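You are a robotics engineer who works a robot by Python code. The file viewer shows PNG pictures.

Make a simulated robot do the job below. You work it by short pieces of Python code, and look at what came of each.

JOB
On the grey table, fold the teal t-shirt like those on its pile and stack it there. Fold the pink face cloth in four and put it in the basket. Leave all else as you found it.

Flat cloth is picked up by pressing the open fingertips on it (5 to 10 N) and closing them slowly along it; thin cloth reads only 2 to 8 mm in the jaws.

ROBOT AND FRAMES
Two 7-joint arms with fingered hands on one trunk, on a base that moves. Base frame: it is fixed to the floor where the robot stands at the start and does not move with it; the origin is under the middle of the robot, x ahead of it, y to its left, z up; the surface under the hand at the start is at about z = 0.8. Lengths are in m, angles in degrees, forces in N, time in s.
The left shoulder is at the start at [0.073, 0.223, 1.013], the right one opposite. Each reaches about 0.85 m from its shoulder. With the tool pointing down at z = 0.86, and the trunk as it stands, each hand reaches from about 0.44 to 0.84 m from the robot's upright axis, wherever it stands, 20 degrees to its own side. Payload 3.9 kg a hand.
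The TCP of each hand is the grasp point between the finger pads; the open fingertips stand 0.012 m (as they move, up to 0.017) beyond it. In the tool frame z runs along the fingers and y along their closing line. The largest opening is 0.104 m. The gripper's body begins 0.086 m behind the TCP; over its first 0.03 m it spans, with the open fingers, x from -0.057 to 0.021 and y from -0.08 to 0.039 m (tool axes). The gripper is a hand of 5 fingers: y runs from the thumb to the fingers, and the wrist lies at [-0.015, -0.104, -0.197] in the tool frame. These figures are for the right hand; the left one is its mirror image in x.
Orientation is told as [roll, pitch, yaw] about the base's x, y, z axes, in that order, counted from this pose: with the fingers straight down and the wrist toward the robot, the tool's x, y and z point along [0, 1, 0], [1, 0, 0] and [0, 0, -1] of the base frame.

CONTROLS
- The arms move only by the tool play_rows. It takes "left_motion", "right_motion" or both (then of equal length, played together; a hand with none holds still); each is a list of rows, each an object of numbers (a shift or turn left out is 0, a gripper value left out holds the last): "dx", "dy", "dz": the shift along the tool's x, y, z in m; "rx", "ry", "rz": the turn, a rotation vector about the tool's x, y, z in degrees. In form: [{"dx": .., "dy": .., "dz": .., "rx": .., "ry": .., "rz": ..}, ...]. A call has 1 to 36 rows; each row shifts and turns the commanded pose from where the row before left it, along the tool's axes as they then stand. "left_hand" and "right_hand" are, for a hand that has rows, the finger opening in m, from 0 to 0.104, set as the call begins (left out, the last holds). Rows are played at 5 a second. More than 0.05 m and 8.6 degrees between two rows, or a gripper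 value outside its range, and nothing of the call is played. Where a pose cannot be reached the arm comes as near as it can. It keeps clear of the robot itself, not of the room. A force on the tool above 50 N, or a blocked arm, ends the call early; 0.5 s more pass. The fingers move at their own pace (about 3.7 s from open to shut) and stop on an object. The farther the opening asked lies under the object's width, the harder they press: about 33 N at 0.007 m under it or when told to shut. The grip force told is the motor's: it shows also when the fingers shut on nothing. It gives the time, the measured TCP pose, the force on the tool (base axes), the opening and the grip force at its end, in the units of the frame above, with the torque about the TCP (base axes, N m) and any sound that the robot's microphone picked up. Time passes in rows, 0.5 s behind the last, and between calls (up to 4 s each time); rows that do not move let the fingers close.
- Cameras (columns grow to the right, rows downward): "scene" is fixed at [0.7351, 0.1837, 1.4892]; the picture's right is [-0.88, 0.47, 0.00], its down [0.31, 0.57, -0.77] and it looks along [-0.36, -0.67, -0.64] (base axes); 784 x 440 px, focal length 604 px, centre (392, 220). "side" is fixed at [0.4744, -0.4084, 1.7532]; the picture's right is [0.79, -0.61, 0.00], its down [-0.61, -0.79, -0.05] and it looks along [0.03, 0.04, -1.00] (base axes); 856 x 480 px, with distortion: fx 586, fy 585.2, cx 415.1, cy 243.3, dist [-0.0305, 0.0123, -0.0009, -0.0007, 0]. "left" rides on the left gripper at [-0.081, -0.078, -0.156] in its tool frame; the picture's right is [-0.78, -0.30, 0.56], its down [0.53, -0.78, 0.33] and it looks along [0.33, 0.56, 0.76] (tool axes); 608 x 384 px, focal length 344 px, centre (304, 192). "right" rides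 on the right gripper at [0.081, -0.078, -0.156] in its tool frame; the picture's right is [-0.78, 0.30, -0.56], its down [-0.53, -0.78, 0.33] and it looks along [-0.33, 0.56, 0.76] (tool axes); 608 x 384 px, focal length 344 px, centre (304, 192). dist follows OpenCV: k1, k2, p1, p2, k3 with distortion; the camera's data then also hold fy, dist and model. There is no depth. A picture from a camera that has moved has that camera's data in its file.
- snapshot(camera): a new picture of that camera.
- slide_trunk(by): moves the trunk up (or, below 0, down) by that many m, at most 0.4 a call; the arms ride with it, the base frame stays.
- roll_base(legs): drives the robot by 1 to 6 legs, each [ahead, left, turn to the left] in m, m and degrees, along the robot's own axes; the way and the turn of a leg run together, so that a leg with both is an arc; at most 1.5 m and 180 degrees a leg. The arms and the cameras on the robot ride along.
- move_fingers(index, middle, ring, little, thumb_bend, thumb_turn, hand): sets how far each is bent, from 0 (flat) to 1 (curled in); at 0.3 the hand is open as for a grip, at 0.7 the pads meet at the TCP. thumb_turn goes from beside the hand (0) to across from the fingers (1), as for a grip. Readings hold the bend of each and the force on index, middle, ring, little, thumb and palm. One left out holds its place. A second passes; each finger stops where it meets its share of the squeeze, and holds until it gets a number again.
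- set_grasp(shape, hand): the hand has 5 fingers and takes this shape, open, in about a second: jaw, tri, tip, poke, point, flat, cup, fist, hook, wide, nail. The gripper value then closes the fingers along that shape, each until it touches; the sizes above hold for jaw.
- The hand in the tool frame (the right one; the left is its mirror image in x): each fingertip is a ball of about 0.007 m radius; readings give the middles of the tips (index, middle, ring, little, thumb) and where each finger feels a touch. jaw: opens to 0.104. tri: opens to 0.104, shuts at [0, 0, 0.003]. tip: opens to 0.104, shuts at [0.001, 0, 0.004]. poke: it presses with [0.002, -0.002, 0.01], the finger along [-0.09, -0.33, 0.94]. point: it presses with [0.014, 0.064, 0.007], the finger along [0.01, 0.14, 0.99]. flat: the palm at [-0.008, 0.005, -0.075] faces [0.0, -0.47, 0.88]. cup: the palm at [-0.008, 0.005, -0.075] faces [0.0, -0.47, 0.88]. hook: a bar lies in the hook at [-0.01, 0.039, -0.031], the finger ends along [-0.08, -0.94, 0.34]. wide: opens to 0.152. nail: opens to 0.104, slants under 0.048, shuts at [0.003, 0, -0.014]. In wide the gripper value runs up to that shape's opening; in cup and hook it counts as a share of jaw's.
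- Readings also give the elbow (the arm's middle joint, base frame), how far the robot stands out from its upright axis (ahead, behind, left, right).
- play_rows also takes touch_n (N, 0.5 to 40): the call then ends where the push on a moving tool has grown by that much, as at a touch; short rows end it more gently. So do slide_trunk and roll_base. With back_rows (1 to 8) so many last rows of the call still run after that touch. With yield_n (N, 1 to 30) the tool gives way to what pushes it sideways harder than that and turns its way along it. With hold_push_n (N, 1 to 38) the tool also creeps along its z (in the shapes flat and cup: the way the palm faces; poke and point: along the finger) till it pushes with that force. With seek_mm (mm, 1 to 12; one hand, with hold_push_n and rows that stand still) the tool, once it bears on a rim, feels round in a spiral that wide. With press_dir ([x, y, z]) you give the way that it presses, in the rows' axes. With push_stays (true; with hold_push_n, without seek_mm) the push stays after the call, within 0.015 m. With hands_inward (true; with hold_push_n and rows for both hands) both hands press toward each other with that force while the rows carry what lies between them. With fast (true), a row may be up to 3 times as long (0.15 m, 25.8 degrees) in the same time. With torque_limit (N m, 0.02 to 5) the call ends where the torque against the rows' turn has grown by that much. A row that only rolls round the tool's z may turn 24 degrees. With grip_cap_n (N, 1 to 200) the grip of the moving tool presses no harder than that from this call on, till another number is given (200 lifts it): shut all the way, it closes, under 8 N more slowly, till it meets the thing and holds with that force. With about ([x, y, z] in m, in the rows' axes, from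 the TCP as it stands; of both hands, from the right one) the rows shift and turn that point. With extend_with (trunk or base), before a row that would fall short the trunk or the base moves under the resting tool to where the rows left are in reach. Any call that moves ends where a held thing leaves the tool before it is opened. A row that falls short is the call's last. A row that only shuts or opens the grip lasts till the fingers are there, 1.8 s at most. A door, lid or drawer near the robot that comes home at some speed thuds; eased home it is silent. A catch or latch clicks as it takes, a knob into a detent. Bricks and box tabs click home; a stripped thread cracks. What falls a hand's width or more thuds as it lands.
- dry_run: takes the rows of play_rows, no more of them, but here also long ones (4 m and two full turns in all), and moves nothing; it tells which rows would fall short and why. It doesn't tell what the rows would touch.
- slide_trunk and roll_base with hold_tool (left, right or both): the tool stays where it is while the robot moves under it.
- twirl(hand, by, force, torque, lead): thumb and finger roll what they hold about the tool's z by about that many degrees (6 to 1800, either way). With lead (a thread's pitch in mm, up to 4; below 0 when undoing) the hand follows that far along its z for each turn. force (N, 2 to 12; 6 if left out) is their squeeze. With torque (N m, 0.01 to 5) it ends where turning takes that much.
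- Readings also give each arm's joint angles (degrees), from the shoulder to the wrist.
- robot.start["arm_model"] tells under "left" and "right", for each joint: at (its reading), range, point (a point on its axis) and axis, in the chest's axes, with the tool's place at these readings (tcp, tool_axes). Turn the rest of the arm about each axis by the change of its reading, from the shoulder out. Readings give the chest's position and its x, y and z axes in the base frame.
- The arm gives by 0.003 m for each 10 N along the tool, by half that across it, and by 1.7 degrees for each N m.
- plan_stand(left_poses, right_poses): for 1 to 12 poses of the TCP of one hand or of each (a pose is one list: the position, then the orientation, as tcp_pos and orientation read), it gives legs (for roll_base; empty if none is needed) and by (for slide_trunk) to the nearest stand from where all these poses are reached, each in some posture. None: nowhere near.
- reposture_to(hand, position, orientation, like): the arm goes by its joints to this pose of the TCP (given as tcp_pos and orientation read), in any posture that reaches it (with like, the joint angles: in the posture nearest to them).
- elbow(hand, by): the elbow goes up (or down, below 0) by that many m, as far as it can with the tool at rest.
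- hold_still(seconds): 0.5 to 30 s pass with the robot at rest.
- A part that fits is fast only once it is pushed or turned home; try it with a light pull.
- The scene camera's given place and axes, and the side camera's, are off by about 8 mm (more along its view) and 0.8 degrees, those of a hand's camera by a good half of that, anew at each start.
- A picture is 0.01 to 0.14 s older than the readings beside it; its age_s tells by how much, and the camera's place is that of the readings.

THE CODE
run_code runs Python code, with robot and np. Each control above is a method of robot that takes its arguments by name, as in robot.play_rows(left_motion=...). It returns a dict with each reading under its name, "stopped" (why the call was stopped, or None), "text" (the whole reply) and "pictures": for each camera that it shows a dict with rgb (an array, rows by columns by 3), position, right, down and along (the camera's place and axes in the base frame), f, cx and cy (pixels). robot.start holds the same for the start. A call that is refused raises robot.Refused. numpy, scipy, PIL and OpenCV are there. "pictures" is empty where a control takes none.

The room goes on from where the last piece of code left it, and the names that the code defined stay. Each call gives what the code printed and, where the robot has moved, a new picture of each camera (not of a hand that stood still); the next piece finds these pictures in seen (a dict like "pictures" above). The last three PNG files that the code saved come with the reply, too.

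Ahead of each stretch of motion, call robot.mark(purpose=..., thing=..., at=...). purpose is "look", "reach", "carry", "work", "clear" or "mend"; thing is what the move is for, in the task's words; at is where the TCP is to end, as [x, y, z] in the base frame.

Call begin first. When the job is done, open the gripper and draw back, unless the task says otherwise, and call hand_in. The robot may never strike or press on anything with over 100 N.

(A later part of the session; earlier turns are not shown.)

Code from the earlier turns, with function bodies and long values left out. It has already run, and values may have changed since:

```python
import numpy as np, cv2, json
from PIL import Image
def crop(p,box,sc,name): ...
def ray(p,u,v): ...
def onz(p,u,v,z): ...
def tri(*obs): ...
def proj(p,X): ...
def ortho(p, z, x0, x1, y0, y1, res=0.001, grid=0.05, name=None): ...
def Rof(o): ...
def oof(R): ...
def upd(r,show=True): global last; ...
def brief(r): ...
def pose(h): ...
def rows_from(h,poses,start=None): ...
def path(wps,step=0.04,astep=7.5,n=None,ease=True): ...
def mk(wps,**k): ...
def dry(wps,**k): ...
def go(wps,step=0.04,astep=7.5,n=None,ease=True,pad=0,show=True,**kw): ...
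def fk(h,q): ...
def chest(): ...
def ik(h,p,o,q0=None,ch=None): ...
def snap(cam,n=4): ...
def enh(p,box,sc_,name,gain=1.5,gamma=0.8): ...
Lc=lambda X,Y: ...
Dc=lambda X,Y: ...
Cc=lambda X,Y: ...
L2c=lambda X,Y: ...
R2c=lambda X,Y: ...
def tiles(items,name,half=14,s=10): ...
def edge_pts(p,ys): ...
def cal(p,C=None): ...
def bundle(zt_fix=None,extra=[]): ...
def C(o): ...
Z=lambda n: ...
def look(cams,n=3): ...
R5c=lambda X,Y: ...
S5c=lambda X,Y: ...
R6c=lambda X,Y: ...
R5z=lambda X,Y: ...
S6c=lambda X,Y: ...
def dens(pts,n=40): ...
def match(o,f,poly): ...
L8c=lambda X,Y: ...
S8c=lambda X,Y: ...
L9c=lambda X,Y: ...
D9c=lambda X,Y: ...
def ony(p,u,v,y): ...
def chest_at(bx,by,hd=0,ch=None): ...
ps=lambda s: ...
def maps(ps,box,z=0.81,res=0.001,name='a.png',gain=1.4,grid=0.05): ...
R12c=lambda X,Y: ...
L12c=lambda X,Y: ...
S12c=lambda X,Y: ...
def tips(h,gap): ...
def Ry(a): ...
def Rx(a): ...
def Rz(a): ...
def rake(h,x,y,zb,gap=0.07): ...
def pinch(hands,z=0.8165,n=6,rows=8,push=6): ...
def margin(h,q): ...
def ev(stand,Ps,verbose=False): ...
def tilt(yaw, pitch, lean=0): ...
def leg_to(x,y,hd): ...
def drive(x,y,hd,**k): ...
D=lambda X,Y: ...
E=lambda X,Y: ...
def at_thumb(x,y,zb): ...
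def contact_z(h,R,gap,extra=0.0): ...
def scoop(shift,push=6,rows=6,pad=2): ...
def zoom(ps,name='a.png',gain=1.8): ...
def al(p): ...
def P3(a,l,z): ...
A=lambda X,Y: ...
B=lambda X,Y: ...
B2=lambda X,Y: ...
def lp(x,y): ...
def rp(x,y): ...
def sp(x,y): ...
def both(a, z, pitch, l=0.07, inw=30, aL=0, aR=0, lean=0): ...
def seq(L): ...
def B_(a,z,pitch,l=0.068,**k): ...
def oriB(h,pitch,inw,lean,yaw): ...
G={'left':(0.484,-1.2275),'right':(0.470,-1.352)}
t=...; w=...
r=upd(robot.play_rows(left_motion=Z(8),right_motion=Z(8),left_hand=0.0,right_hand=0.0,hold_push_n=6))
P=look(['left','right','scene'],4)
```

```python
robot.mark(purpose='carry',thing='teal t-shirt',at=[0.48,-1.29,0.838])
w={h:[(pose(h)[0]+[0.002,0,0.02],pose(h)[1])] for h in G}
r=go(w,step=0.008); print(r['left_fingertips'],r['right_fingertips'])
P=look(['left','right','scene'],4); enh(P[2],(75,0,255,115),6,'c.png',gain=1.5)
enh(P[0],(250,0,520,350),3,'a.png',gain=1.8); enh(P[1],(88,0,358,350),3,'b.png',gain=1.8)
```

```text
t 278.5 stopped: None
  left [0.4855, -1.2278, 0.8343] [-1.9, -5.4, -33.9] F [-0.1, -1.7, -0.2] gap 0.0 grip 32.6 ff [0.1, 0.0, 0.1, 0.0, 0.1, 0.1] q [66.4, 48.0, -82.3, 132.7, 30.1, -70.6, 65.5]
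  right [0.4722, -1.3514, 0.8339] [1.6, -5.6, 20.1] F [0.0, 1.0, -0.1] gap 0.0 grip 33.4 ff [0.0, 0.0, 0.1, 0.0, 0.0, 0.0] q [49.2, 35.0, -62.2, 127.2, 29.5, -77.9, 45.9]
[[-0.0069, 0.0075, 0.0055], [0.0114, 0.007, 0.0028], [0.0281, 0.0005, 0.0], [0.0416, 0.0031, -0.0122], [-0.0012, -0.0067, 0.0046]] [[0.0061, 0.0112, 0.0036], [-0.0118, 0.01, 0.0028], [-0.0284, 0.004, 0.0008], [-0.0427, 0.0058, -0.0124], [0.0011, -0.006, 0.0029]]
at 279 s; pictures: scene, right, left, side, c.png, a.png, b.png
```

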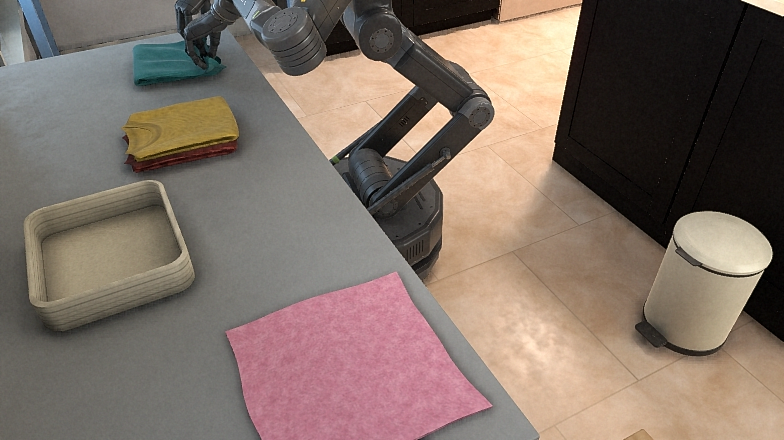

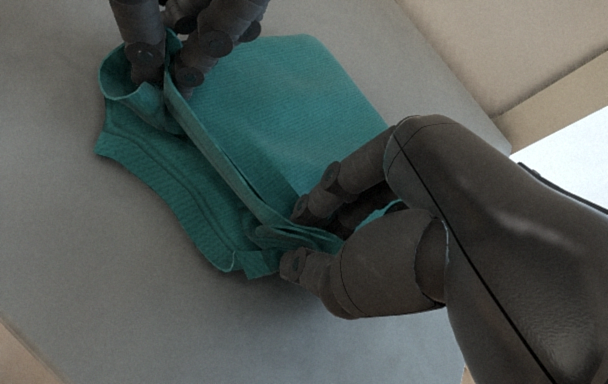

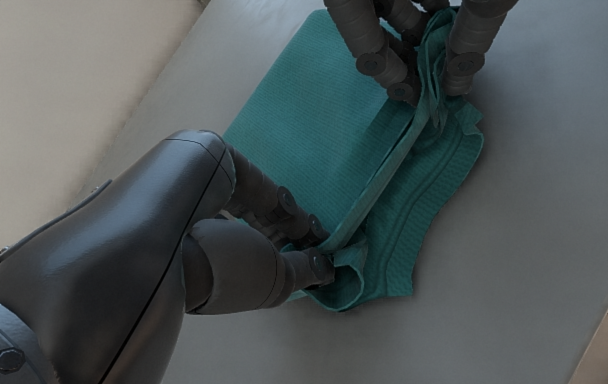

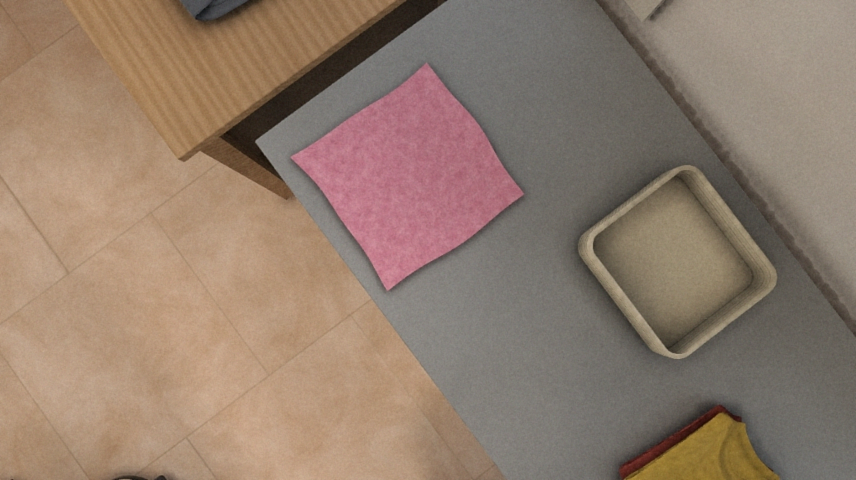

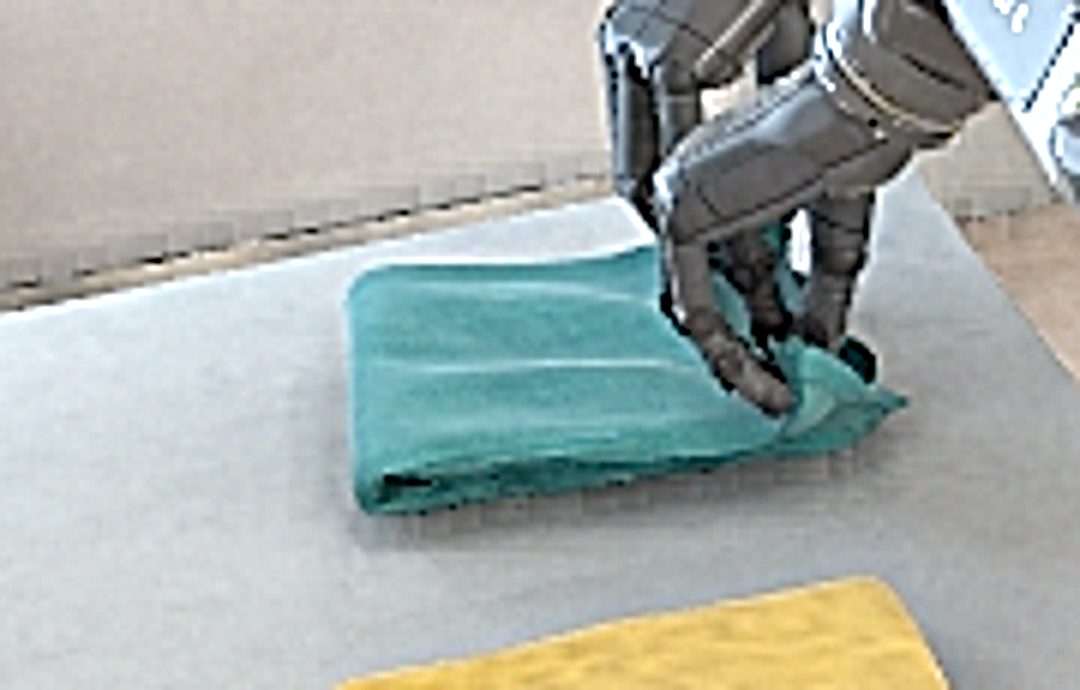

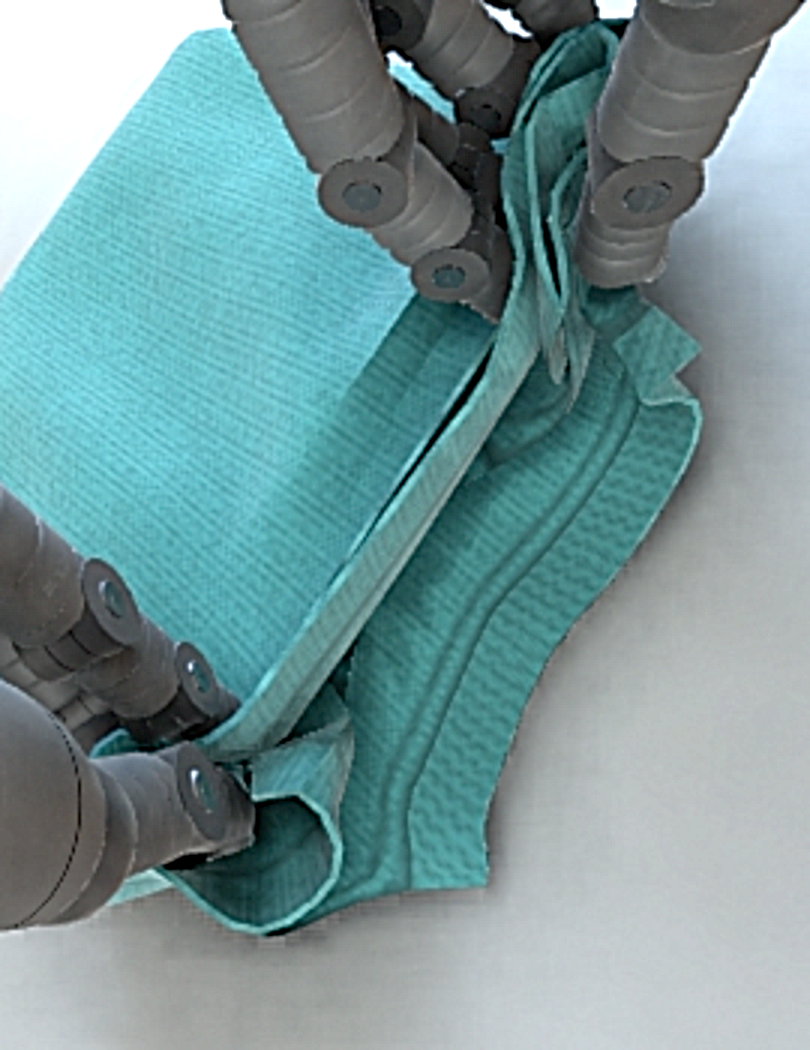

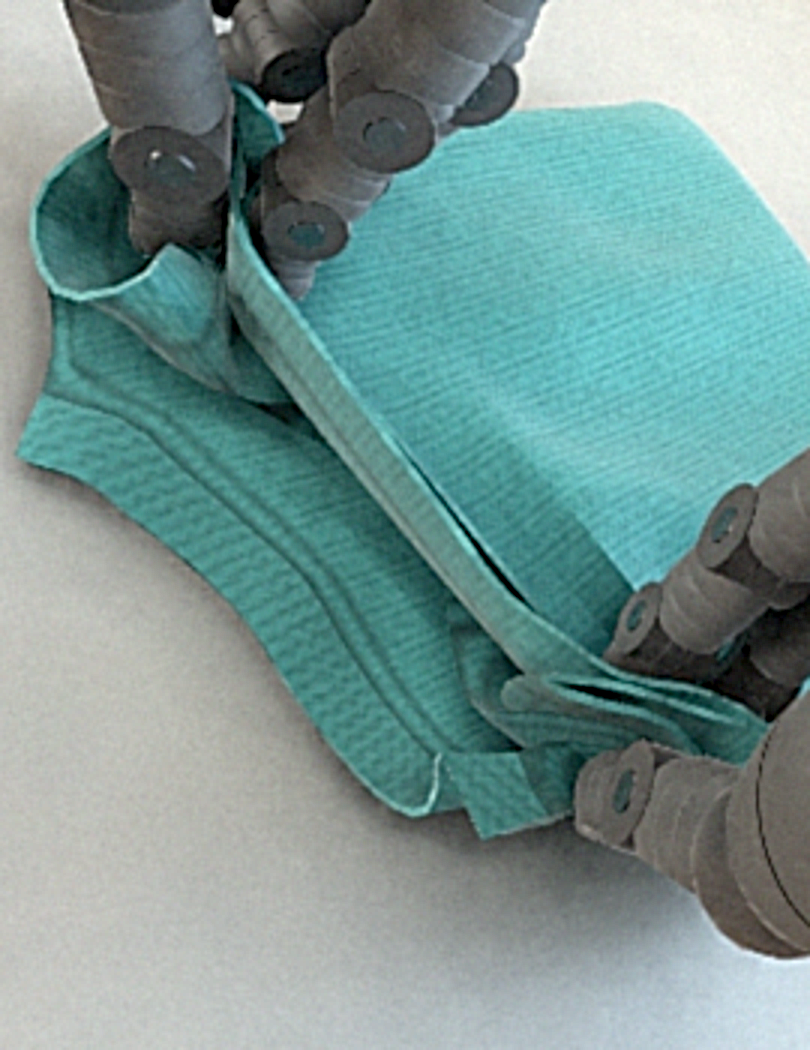

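```python
robot.mark(purpose='mend',thing='teal t-shirt',at=[0.478,-1.222,0.866])
r=upd(robot.play_rows(left_motion=Z(1),left_hand=0.02),False)
r=go({'left':[((0.483,-1.226,0.858),oriB('left',-6,29,4,-7))]},step=0.012,show=False)
r=go({'left':[((0.474,-1.220,0.864),oriB('left',-6,36,3,-7))]},step=0.012,left_hand=0.046)
P=look(['left','right','scene'],5); enh(P[2],(75,0,255,115),6,'c.png',gain=1.5)
Image.fromarray(np.clip(np.hstack([cv2.resize(p['rgb'],None,fx=1.5,fy=1.5,interpolation=cv2.INTER_CUBIC) for p in P[:2]])*1.6,0,255).astype(np.uint8)).save('b.png')
maps([P[0],P[1]],(0.40,0.60,-1.38,-1.16),z=0.807,res=0.0003,name='a.png',gain=1.6,grid=0.02)
```

```text
t 281.9 stopped: None
  left [0.4742, -1.2195, 0.8646] [1.3, -6.8, -43.0] F [0.2, -0.4, 0.3] gap 0.0448 grip 0.1 ff [0.0, 0.0, 0.0, 0.1, 0.0, 0.0] q [70.2, 51.8, -81.1, 137.0, 35.9, -67.9, 56.5]
  right [0.4723, -1.3512, 0.8339] [1.6, -5.6, 20.1] F [0.0, 0.3, -0.1] gap 0.0 grip 33.0 ff [0.1, 0.0, 0.1, 0.1, 0.0, 0.0] q [49.2, 35.0, -62.2, 127.2, 29.5, -77.9, 46.0]
at 282 s; pictures: scene, left, side, c.png, b.png, a.png
```

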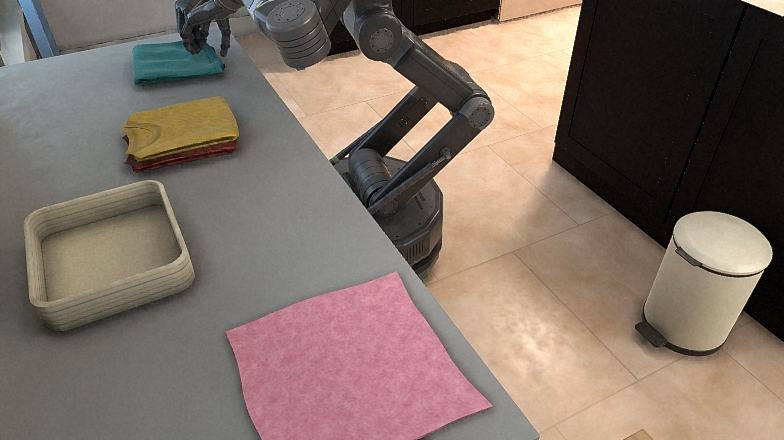

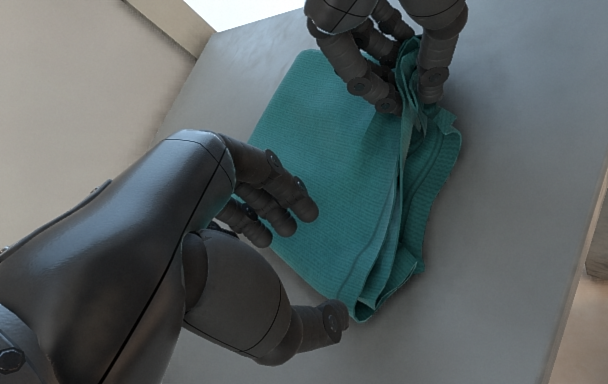

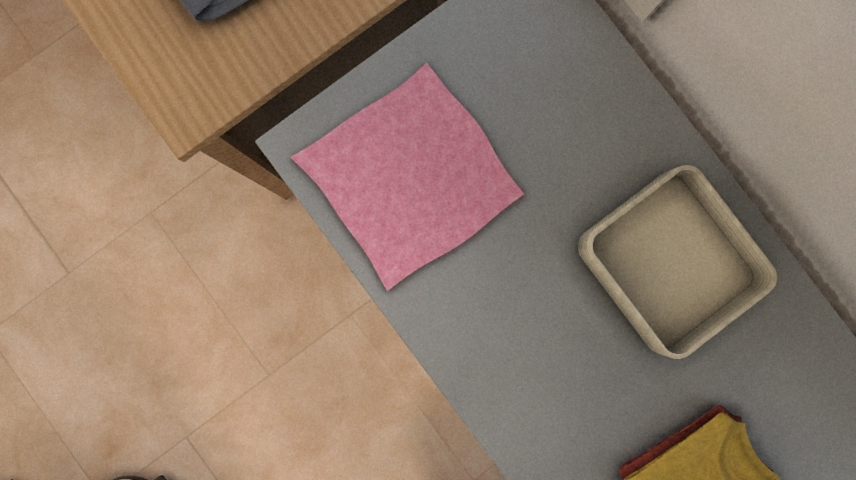

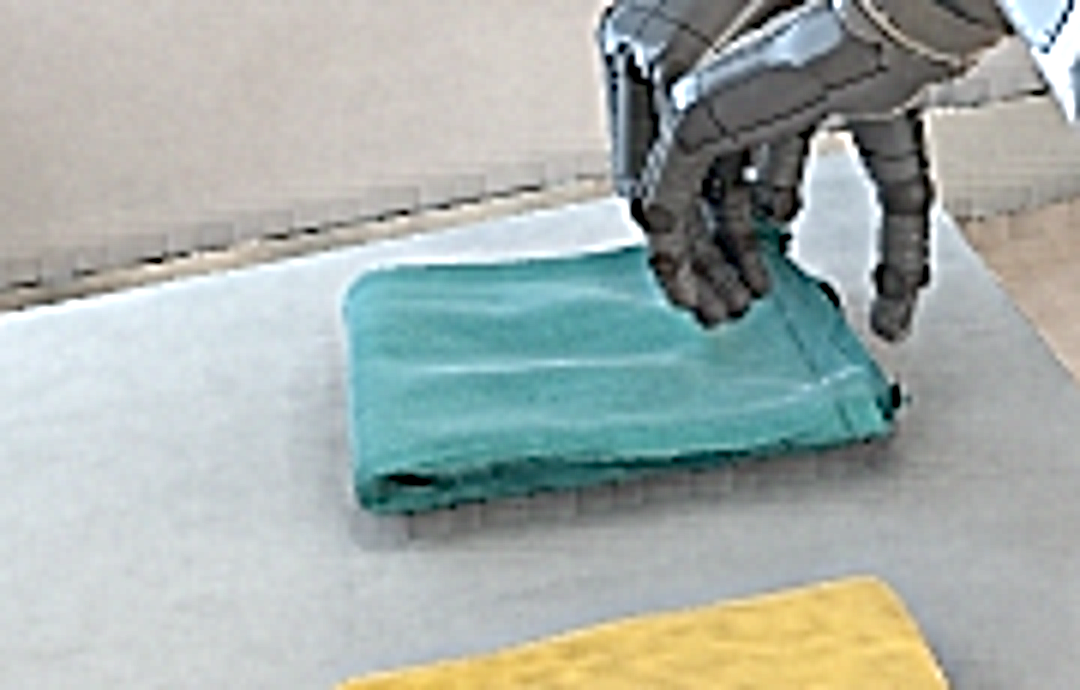

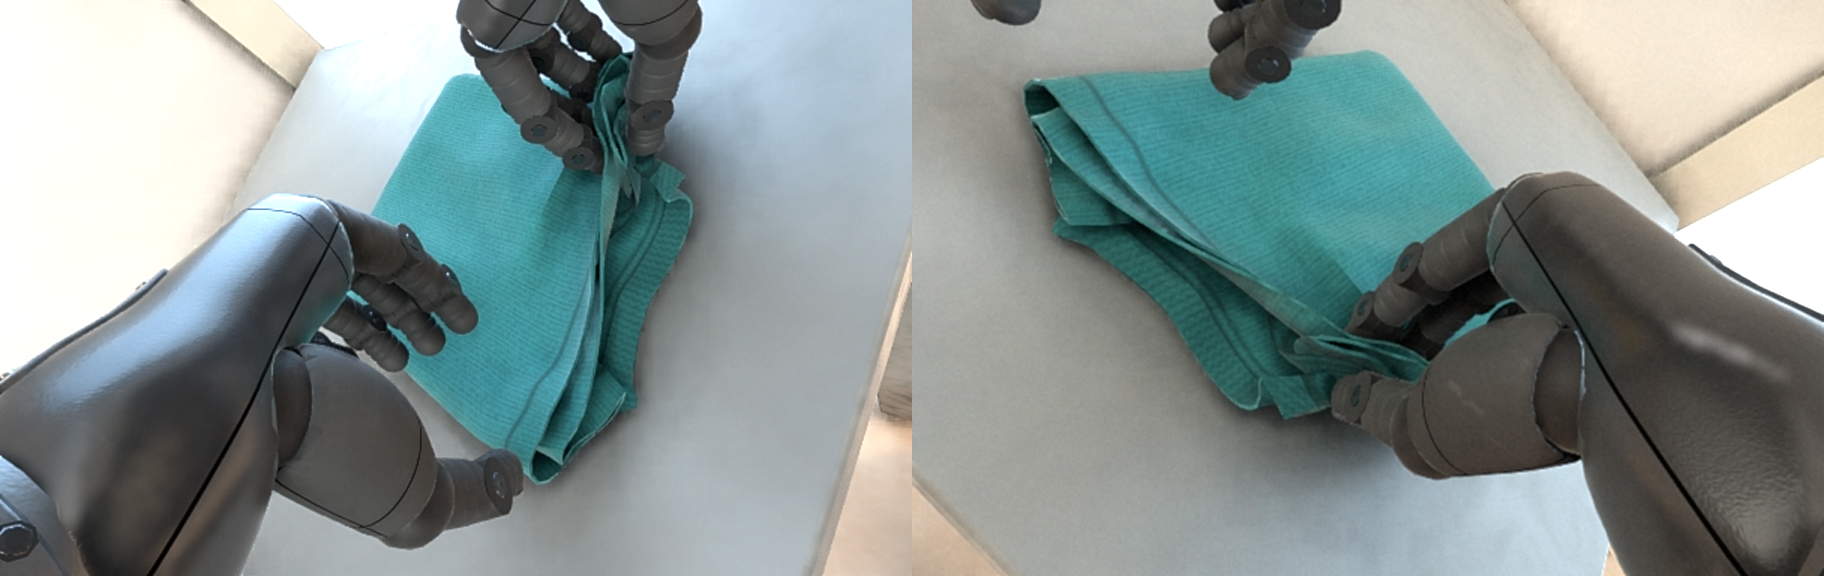

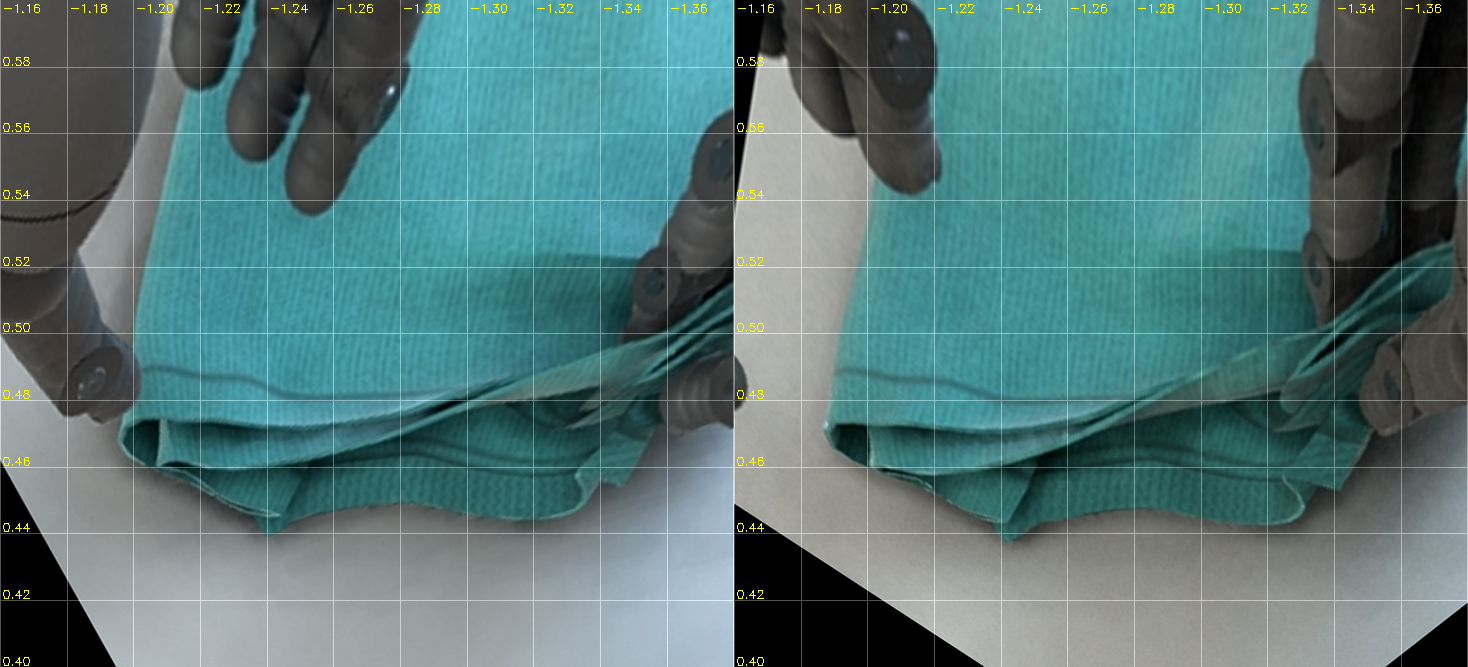

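```python
yw=-58; dd=np.array([np.cos(np.radians(yw)),np.sin(np.radians(yw))]); E_=np.array([0.473,-1.208])
def thumb_pose(xy,zb,pitch,gap,yaw=yw,h='left'):
    R=Rof((0,pitch,yaw)); t=R@tips(h,gap)[4]
    return (np.r_[xy,zb+0.007]-t,R)
W1=[thumb_pose(E_-0.031*dd,0.83,-18,0.034),thumb_pose(E_-0.030*dd,0.8045,-22,0.034),thumb_pose(E_-0.008*dd,0.8035,-22,0.034),thumb_pose(E_-0.006*dd,0.8035,-9,0.034)]
W2=[thumb_pose(E_+0.004*dd,0.8015,-11,0.024),thumb_pose(E_+0.014*dd,0.8015,-14,0.014),thumb_pose(E_+0.024*dd,0.8015,-19,0.004)]
t=robot.dry_run(**mk({'left':W1+W2}))['text']; print(t[:300])
q=None
for (p,o),g in zip(W1+W2,[.034]*4+[.024,.014,.004]):
    q,e,el=ik('left',p,o,q); print(p,q.round(0),round(e,2),el,(tips('left',g)@o.T+p)[[0,1,4]].round(4).tolist())
```

```text
every row is in reach
left fingertips at the last pose, as now bent (base frame): [[0.5, -1.264, 0.82], [0.515, -1.255, 0.82], [0.528, -1.245, 0.824], [0.54, -1.235, 0.836], [0.475, -1.211, 0.801]]
[ 0.4682 -1.2003  0.8473] [ 65.  66. -85. 135.  31. -35.  42.] 0.0 [ 0.331  -0.7639  1.0478] [[0.4756, -1.224, 0.8509], [0.4901, -1.215, 0.8509], [0.4566, -1.1817, 0.837]]
[ 0.4683 -1.2005  0.8233] [ 55.  66. -83. 133.  19. -29.  47.] 0.0 [ 0.3168 -0.7604  1.029 ] [[0.4755, -1.224, 0.8286], [0.49, -1.2149, 0.8286], [0.4571, -1.1826, 0.8115]]
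[ 0.48   -1.2191  0.8223] [ 57.  62. -83. 130.  20. -31.  47.] 0.0 [ 0.3339 -0.7759  1.0191] [[0.4872, -1.2426, 0.8276], [0.5017, -1.2336, 0.8276], [0.4688, -1.2012, 0.8105]]
[ 0.4821 -1.2226  0.8172] [ 68.  55. -87. 128.  40. -45.  38.] 0.0 [ 0.373  -0.8045  1.0325] [[0.4897, -1.2466, 0.817], [0.5042, -1.2375, 0.817], [0.4698, -1.2029, 0.8105]]
[ 0.4847 -1.2267  0.8151] [ 66.  55. -87. 128.  37. -43.  39.] 0.0 [ 0.3704 -0.804   1.0275] [[0.4896, -1.2465, 0.8148], [0.5041, -1.2375, 0.8148], [0.4751, -1.2114, 0.8085]]
[ 0.4872 -1.2308  0.8148] [ 64.  56. -86. 127.  33. -40.  40.] 0.0 [ 0.365  -0.8014  1.0215] [[0.4896, -1.2465, 0.8143], [0.5041, -1.2374, 0.8143], [0.4804, -1.2199, 0.8085]]
[ 0.4897 -1.2347  0.8143] [ 59.  57. -83. 127.  26. -35.  43.] 0.0 [ 0.3531 -0.7954  1.0107] [[0.4896, -1.2464, 0.8134], [0.5041, -1.2373, 0.8134], [0.4857, -1.2284, 0.8085]]
at 282 s; pictures: scene, side
```

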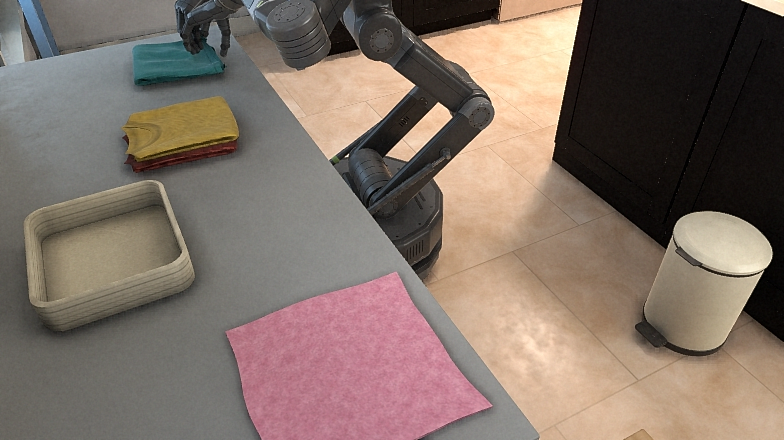

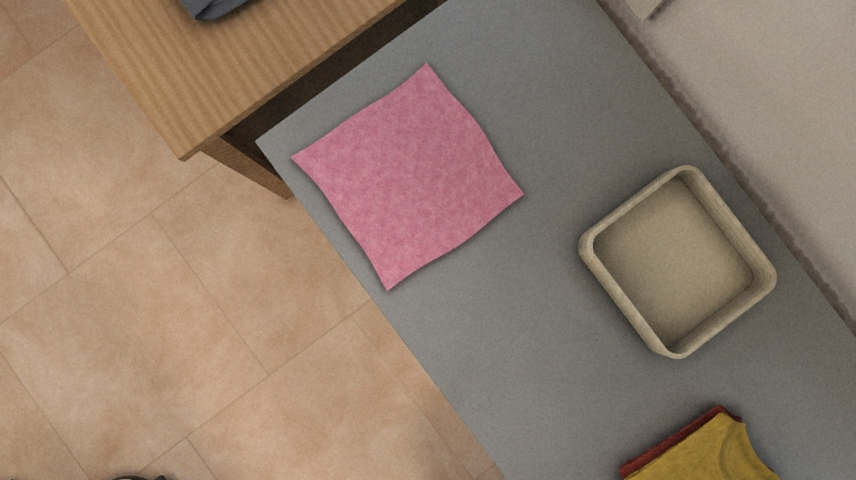

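```python
robot.mark(purpose='mend',thing='teal t-shirt',at=W2[-1][0].tolist())
r=go({'left':W1[:3]},step=0.01,astep=5,left_hand=0.034)
P=look(['left','right','scene'],4); enh(P[2],(75,0,255,115),6,'c.png',gain=1.5)
enh(P[0],(230,130,480,384),4,'a.png',gain=1.8); enh(P[1],(40,0,290,250),4,'b.png',gain=1.8)
```

```text
t 284.1 stopped: None
  left [0.4797, -1.2193, 0.8222] [-0.4, -21.9, -58.1] F [-0.5, -0.6, 0.1] gap 0.0353 grip 0.0 ff [0.0, 0.0, 0.0, 0.0, 0.0, 0.0] q [58.0, 62.3, -83.6, 130.6, 21.2, -30.1, 46.6]
  right [0.4724, -1.3511, 0.8339] [1.6, -5.6, 20.1] F [-0.1, -0.2, 0.0] gap 0.0 grip 33.1 ff [0.1, 0.0, 0.1, 0.1, 0.1, 0.0] q [49.4, 35.0, -62.1, 127.4, 29.6, -78.1, 46.0]
at 284 s; pictures: scene, left, side, c.png, a.png, b.png
```

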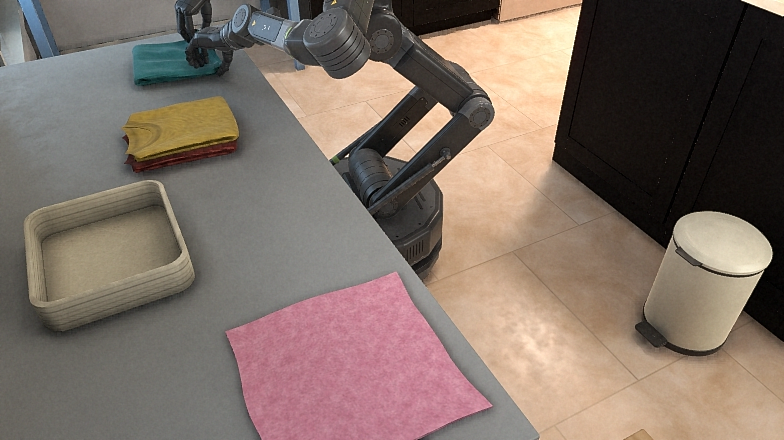

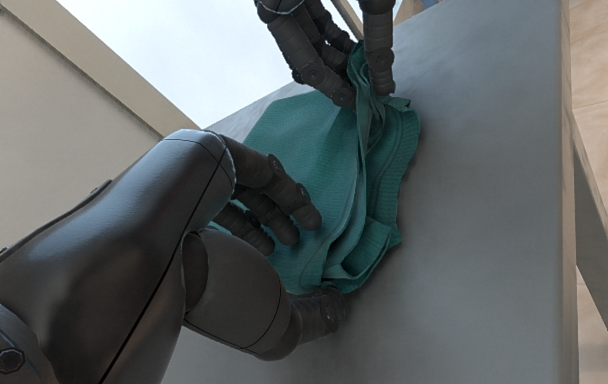

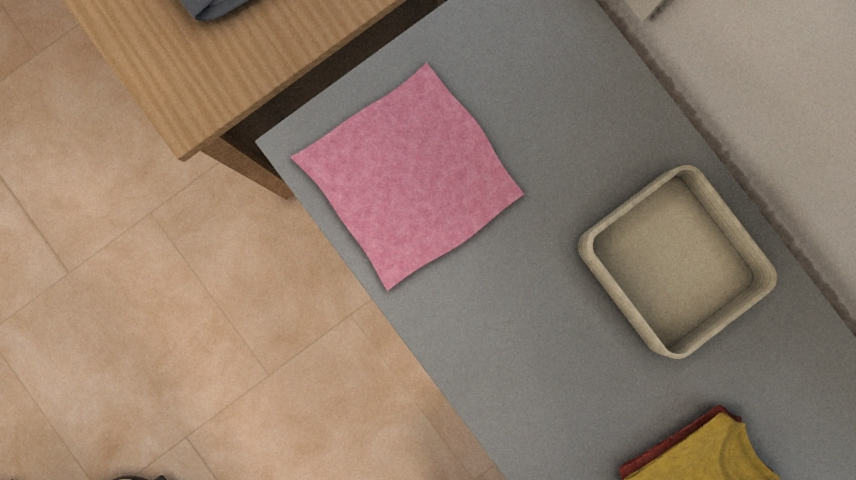

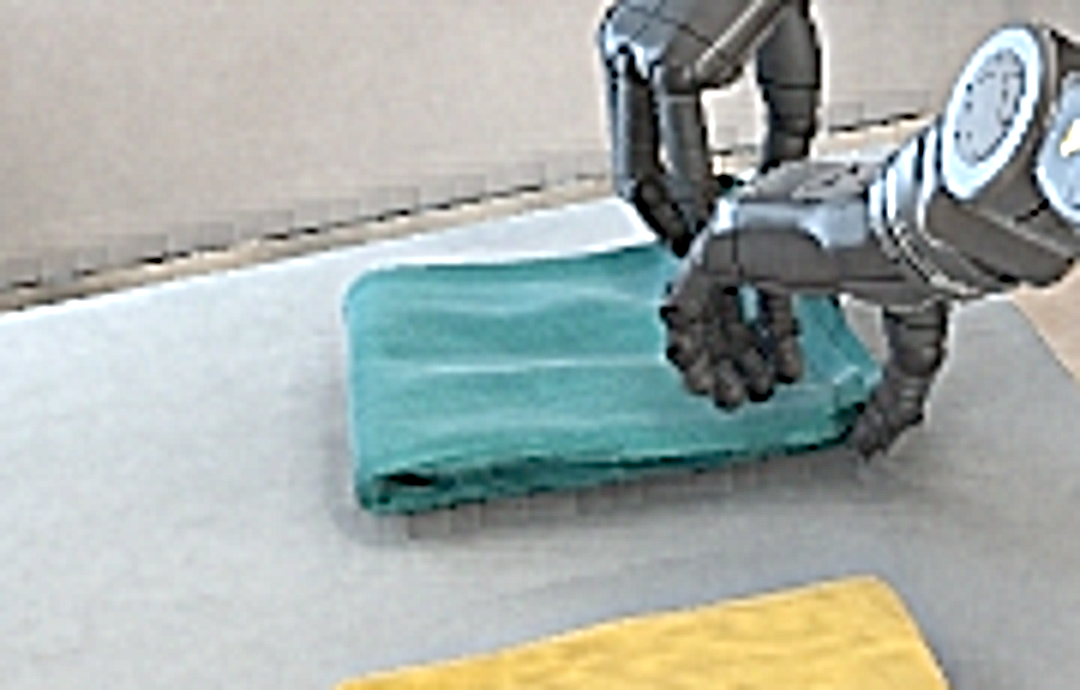

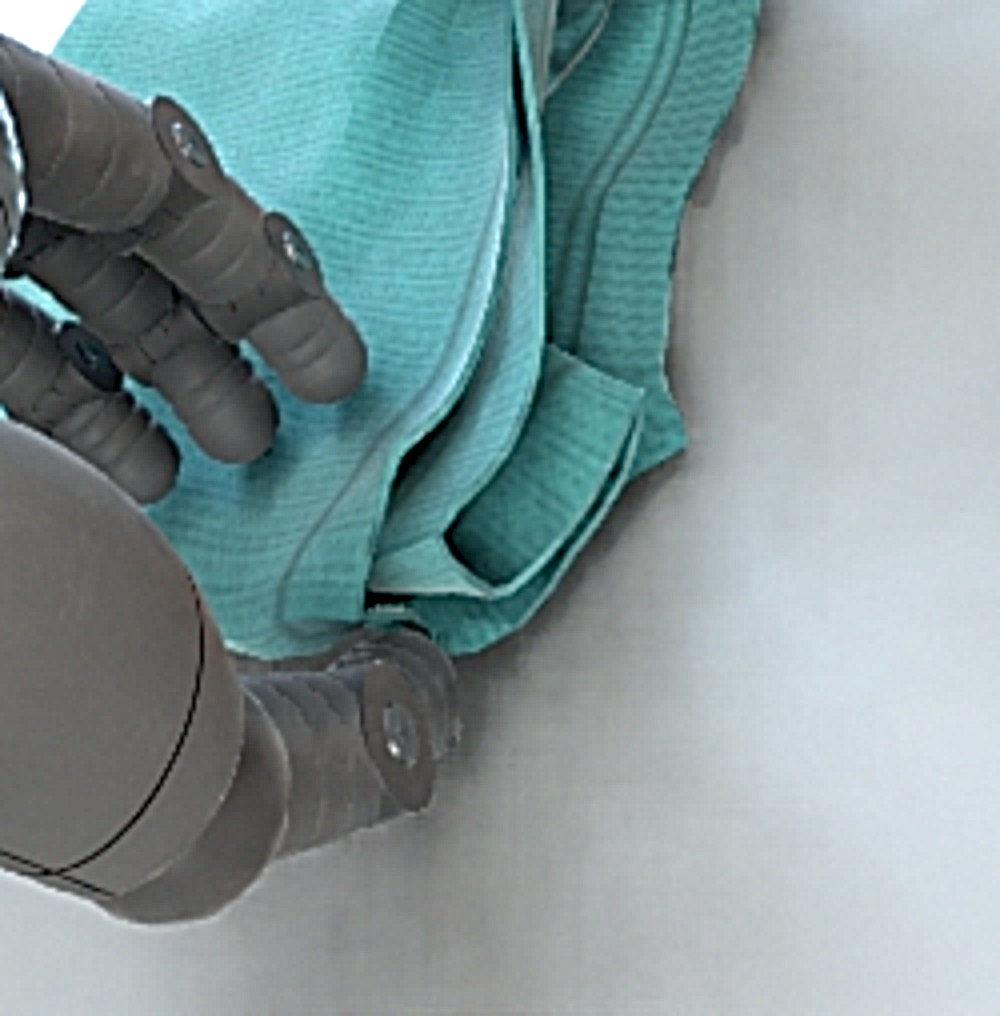

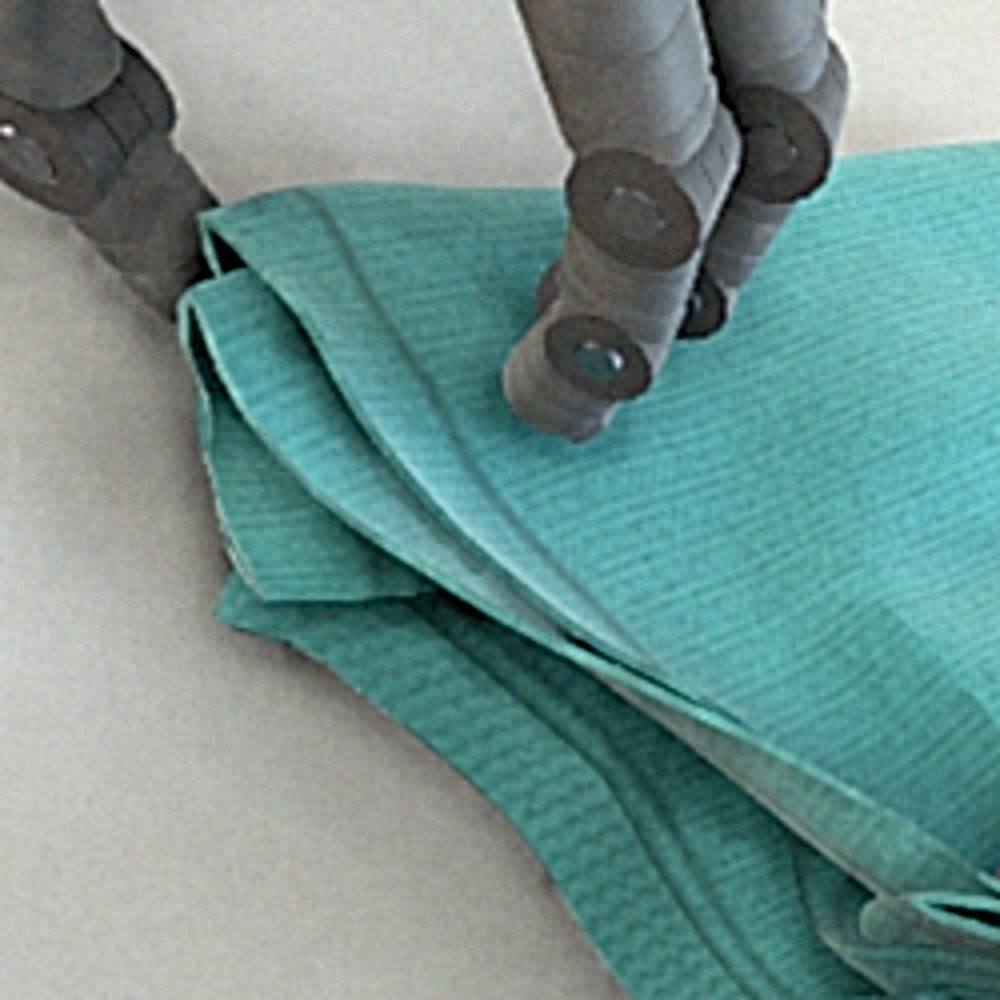

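```python
r=go({'left':[W1[3]]},step=0.01,astep=5,show=False)
r=upd(robot.play_rows(left_motion=Z(3),hold_push_n=7))
p,R=pose('left'); T=np.array(r['left_fingertips'])@R.T+p; print(T.round(4))
P=look(['left'],3); enh(P[0],(230,130,480,384),4,'a.png',gain=1.8)
```

```text
t 286.4 stopped: None
  left [0.4824, -1.2231, 0.8165] [-0.1, -9.1, -58.1] F [-0.7, 1.1, 7.6] gap 0.0322 grip 0.0 ff [0.0, 0.0, 0.0, 0.1, 5.7, 0.1] q [69.7, 55.7, -88.8, 128.1, 40.0, -43.6, 38.6]
  right [0.4718, -1.351, 0.834] [1.6, -5.6, 20.1] F [0.1, -0.2, -0.2] gap 0.0 grip 33.0 ff [0.0, 0.0, 0.1, 0.1, 0.1, 0.0] q [49.4, 35.0, -62.1, 127.3, 29.6, -78.1, 46.0]
[[ 0.4899 -1.2468  0.8159]
 [ 0.5045 -1.2382  0.8168]
 [ 0.5184 -1.2284  0.82  ]
 [ 0.5316 -1.2208  0.832 ]
 [ 0.4691 -1.2026  0.809 ]]
at 286 s; pictures: scene, left, side, a.png
```

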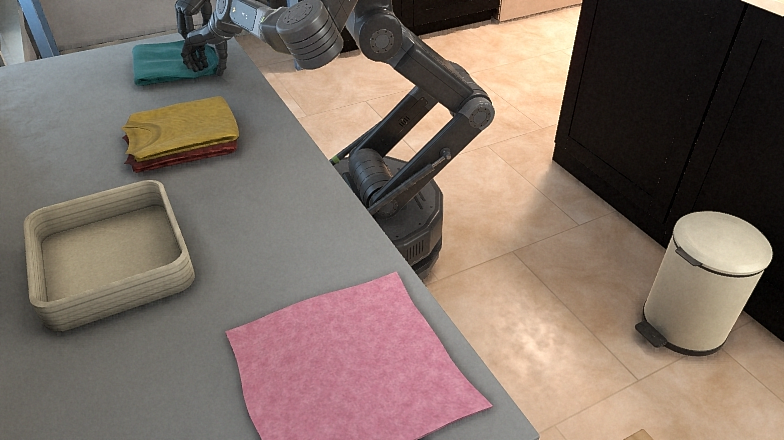

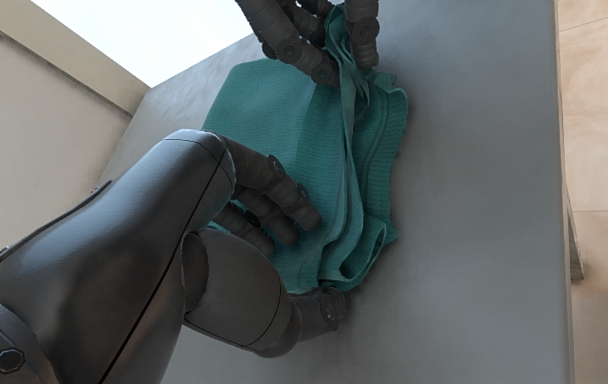

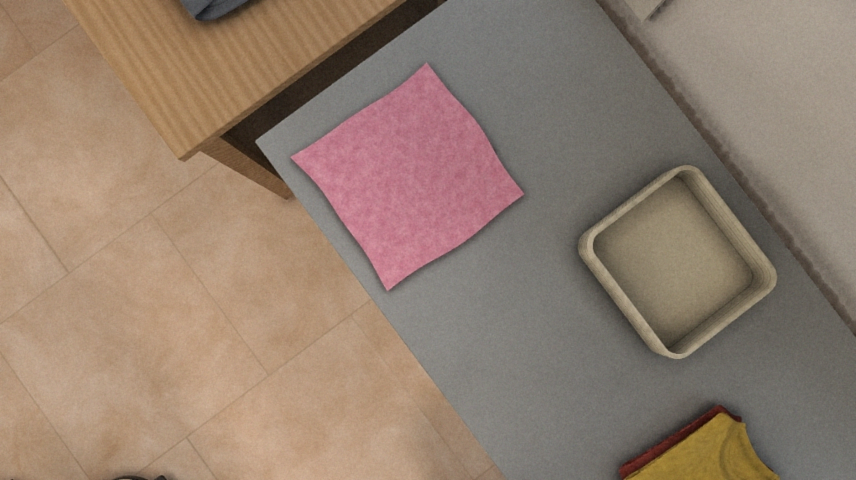

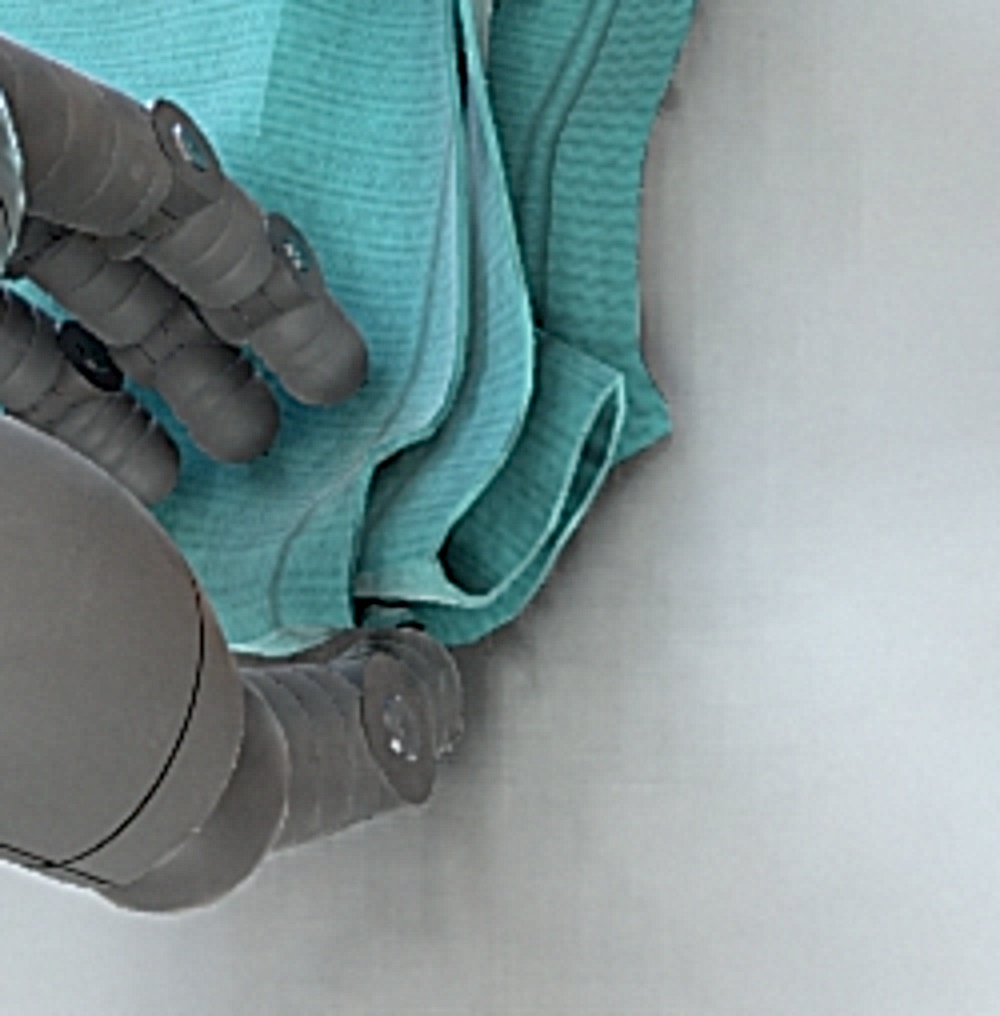

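```python
p0,R0=pose('left')
w={'left':[(p0+np.r_[0.011*dd,-0.0015],Rof((0,-16,yw)))]}
r=go(w,n=7,ease=False,pad=4,left_hand=0.0); print(r['left_fingertips'])
P=look(['left','right'],3); enh(P[0],(230,130,480,384),4,'a.png',gain=1.8); enh(P[1],(40,0,290,250),4,'b.png',gain=1.8)
```

```text
t 289.1 stopped: None
  left [0.4906, -1.2256, 0.8159] [6.0, -13.0, -59.4] F [-2.8, -2.2, 9.8] gap 0.0 grip 33.0 ff [0.0, 0.1, 0.0, 0.0, 0.1, 0.0] q [65.7, 55.5, -87.3, 129.5, 28.1, -44.4, 41.3]
  right [0.4713, -1.351, 0.8343] [1.6, -5.7, 20.1] F [0.0, 1.0, -0.3] gap 0.0 grip 33.2 ff [0.1, 0.0, 0.1, 0.1, 0.0, 0.0] q [49.4, 34.9, -62.1, 127.3, 29.6, -78.1, 46.0]
[[-0.0056, 0.0102, 0.0058], [0.0109, 0.0087, 0.0052], [0.027, 0.0018, 0.0002], [0.0429, 0.0036, -0.0121], [-0.0002, -0.0057, 0.0025]]
at 289 s; pictures: scene, left, side, a.png, b.png
```

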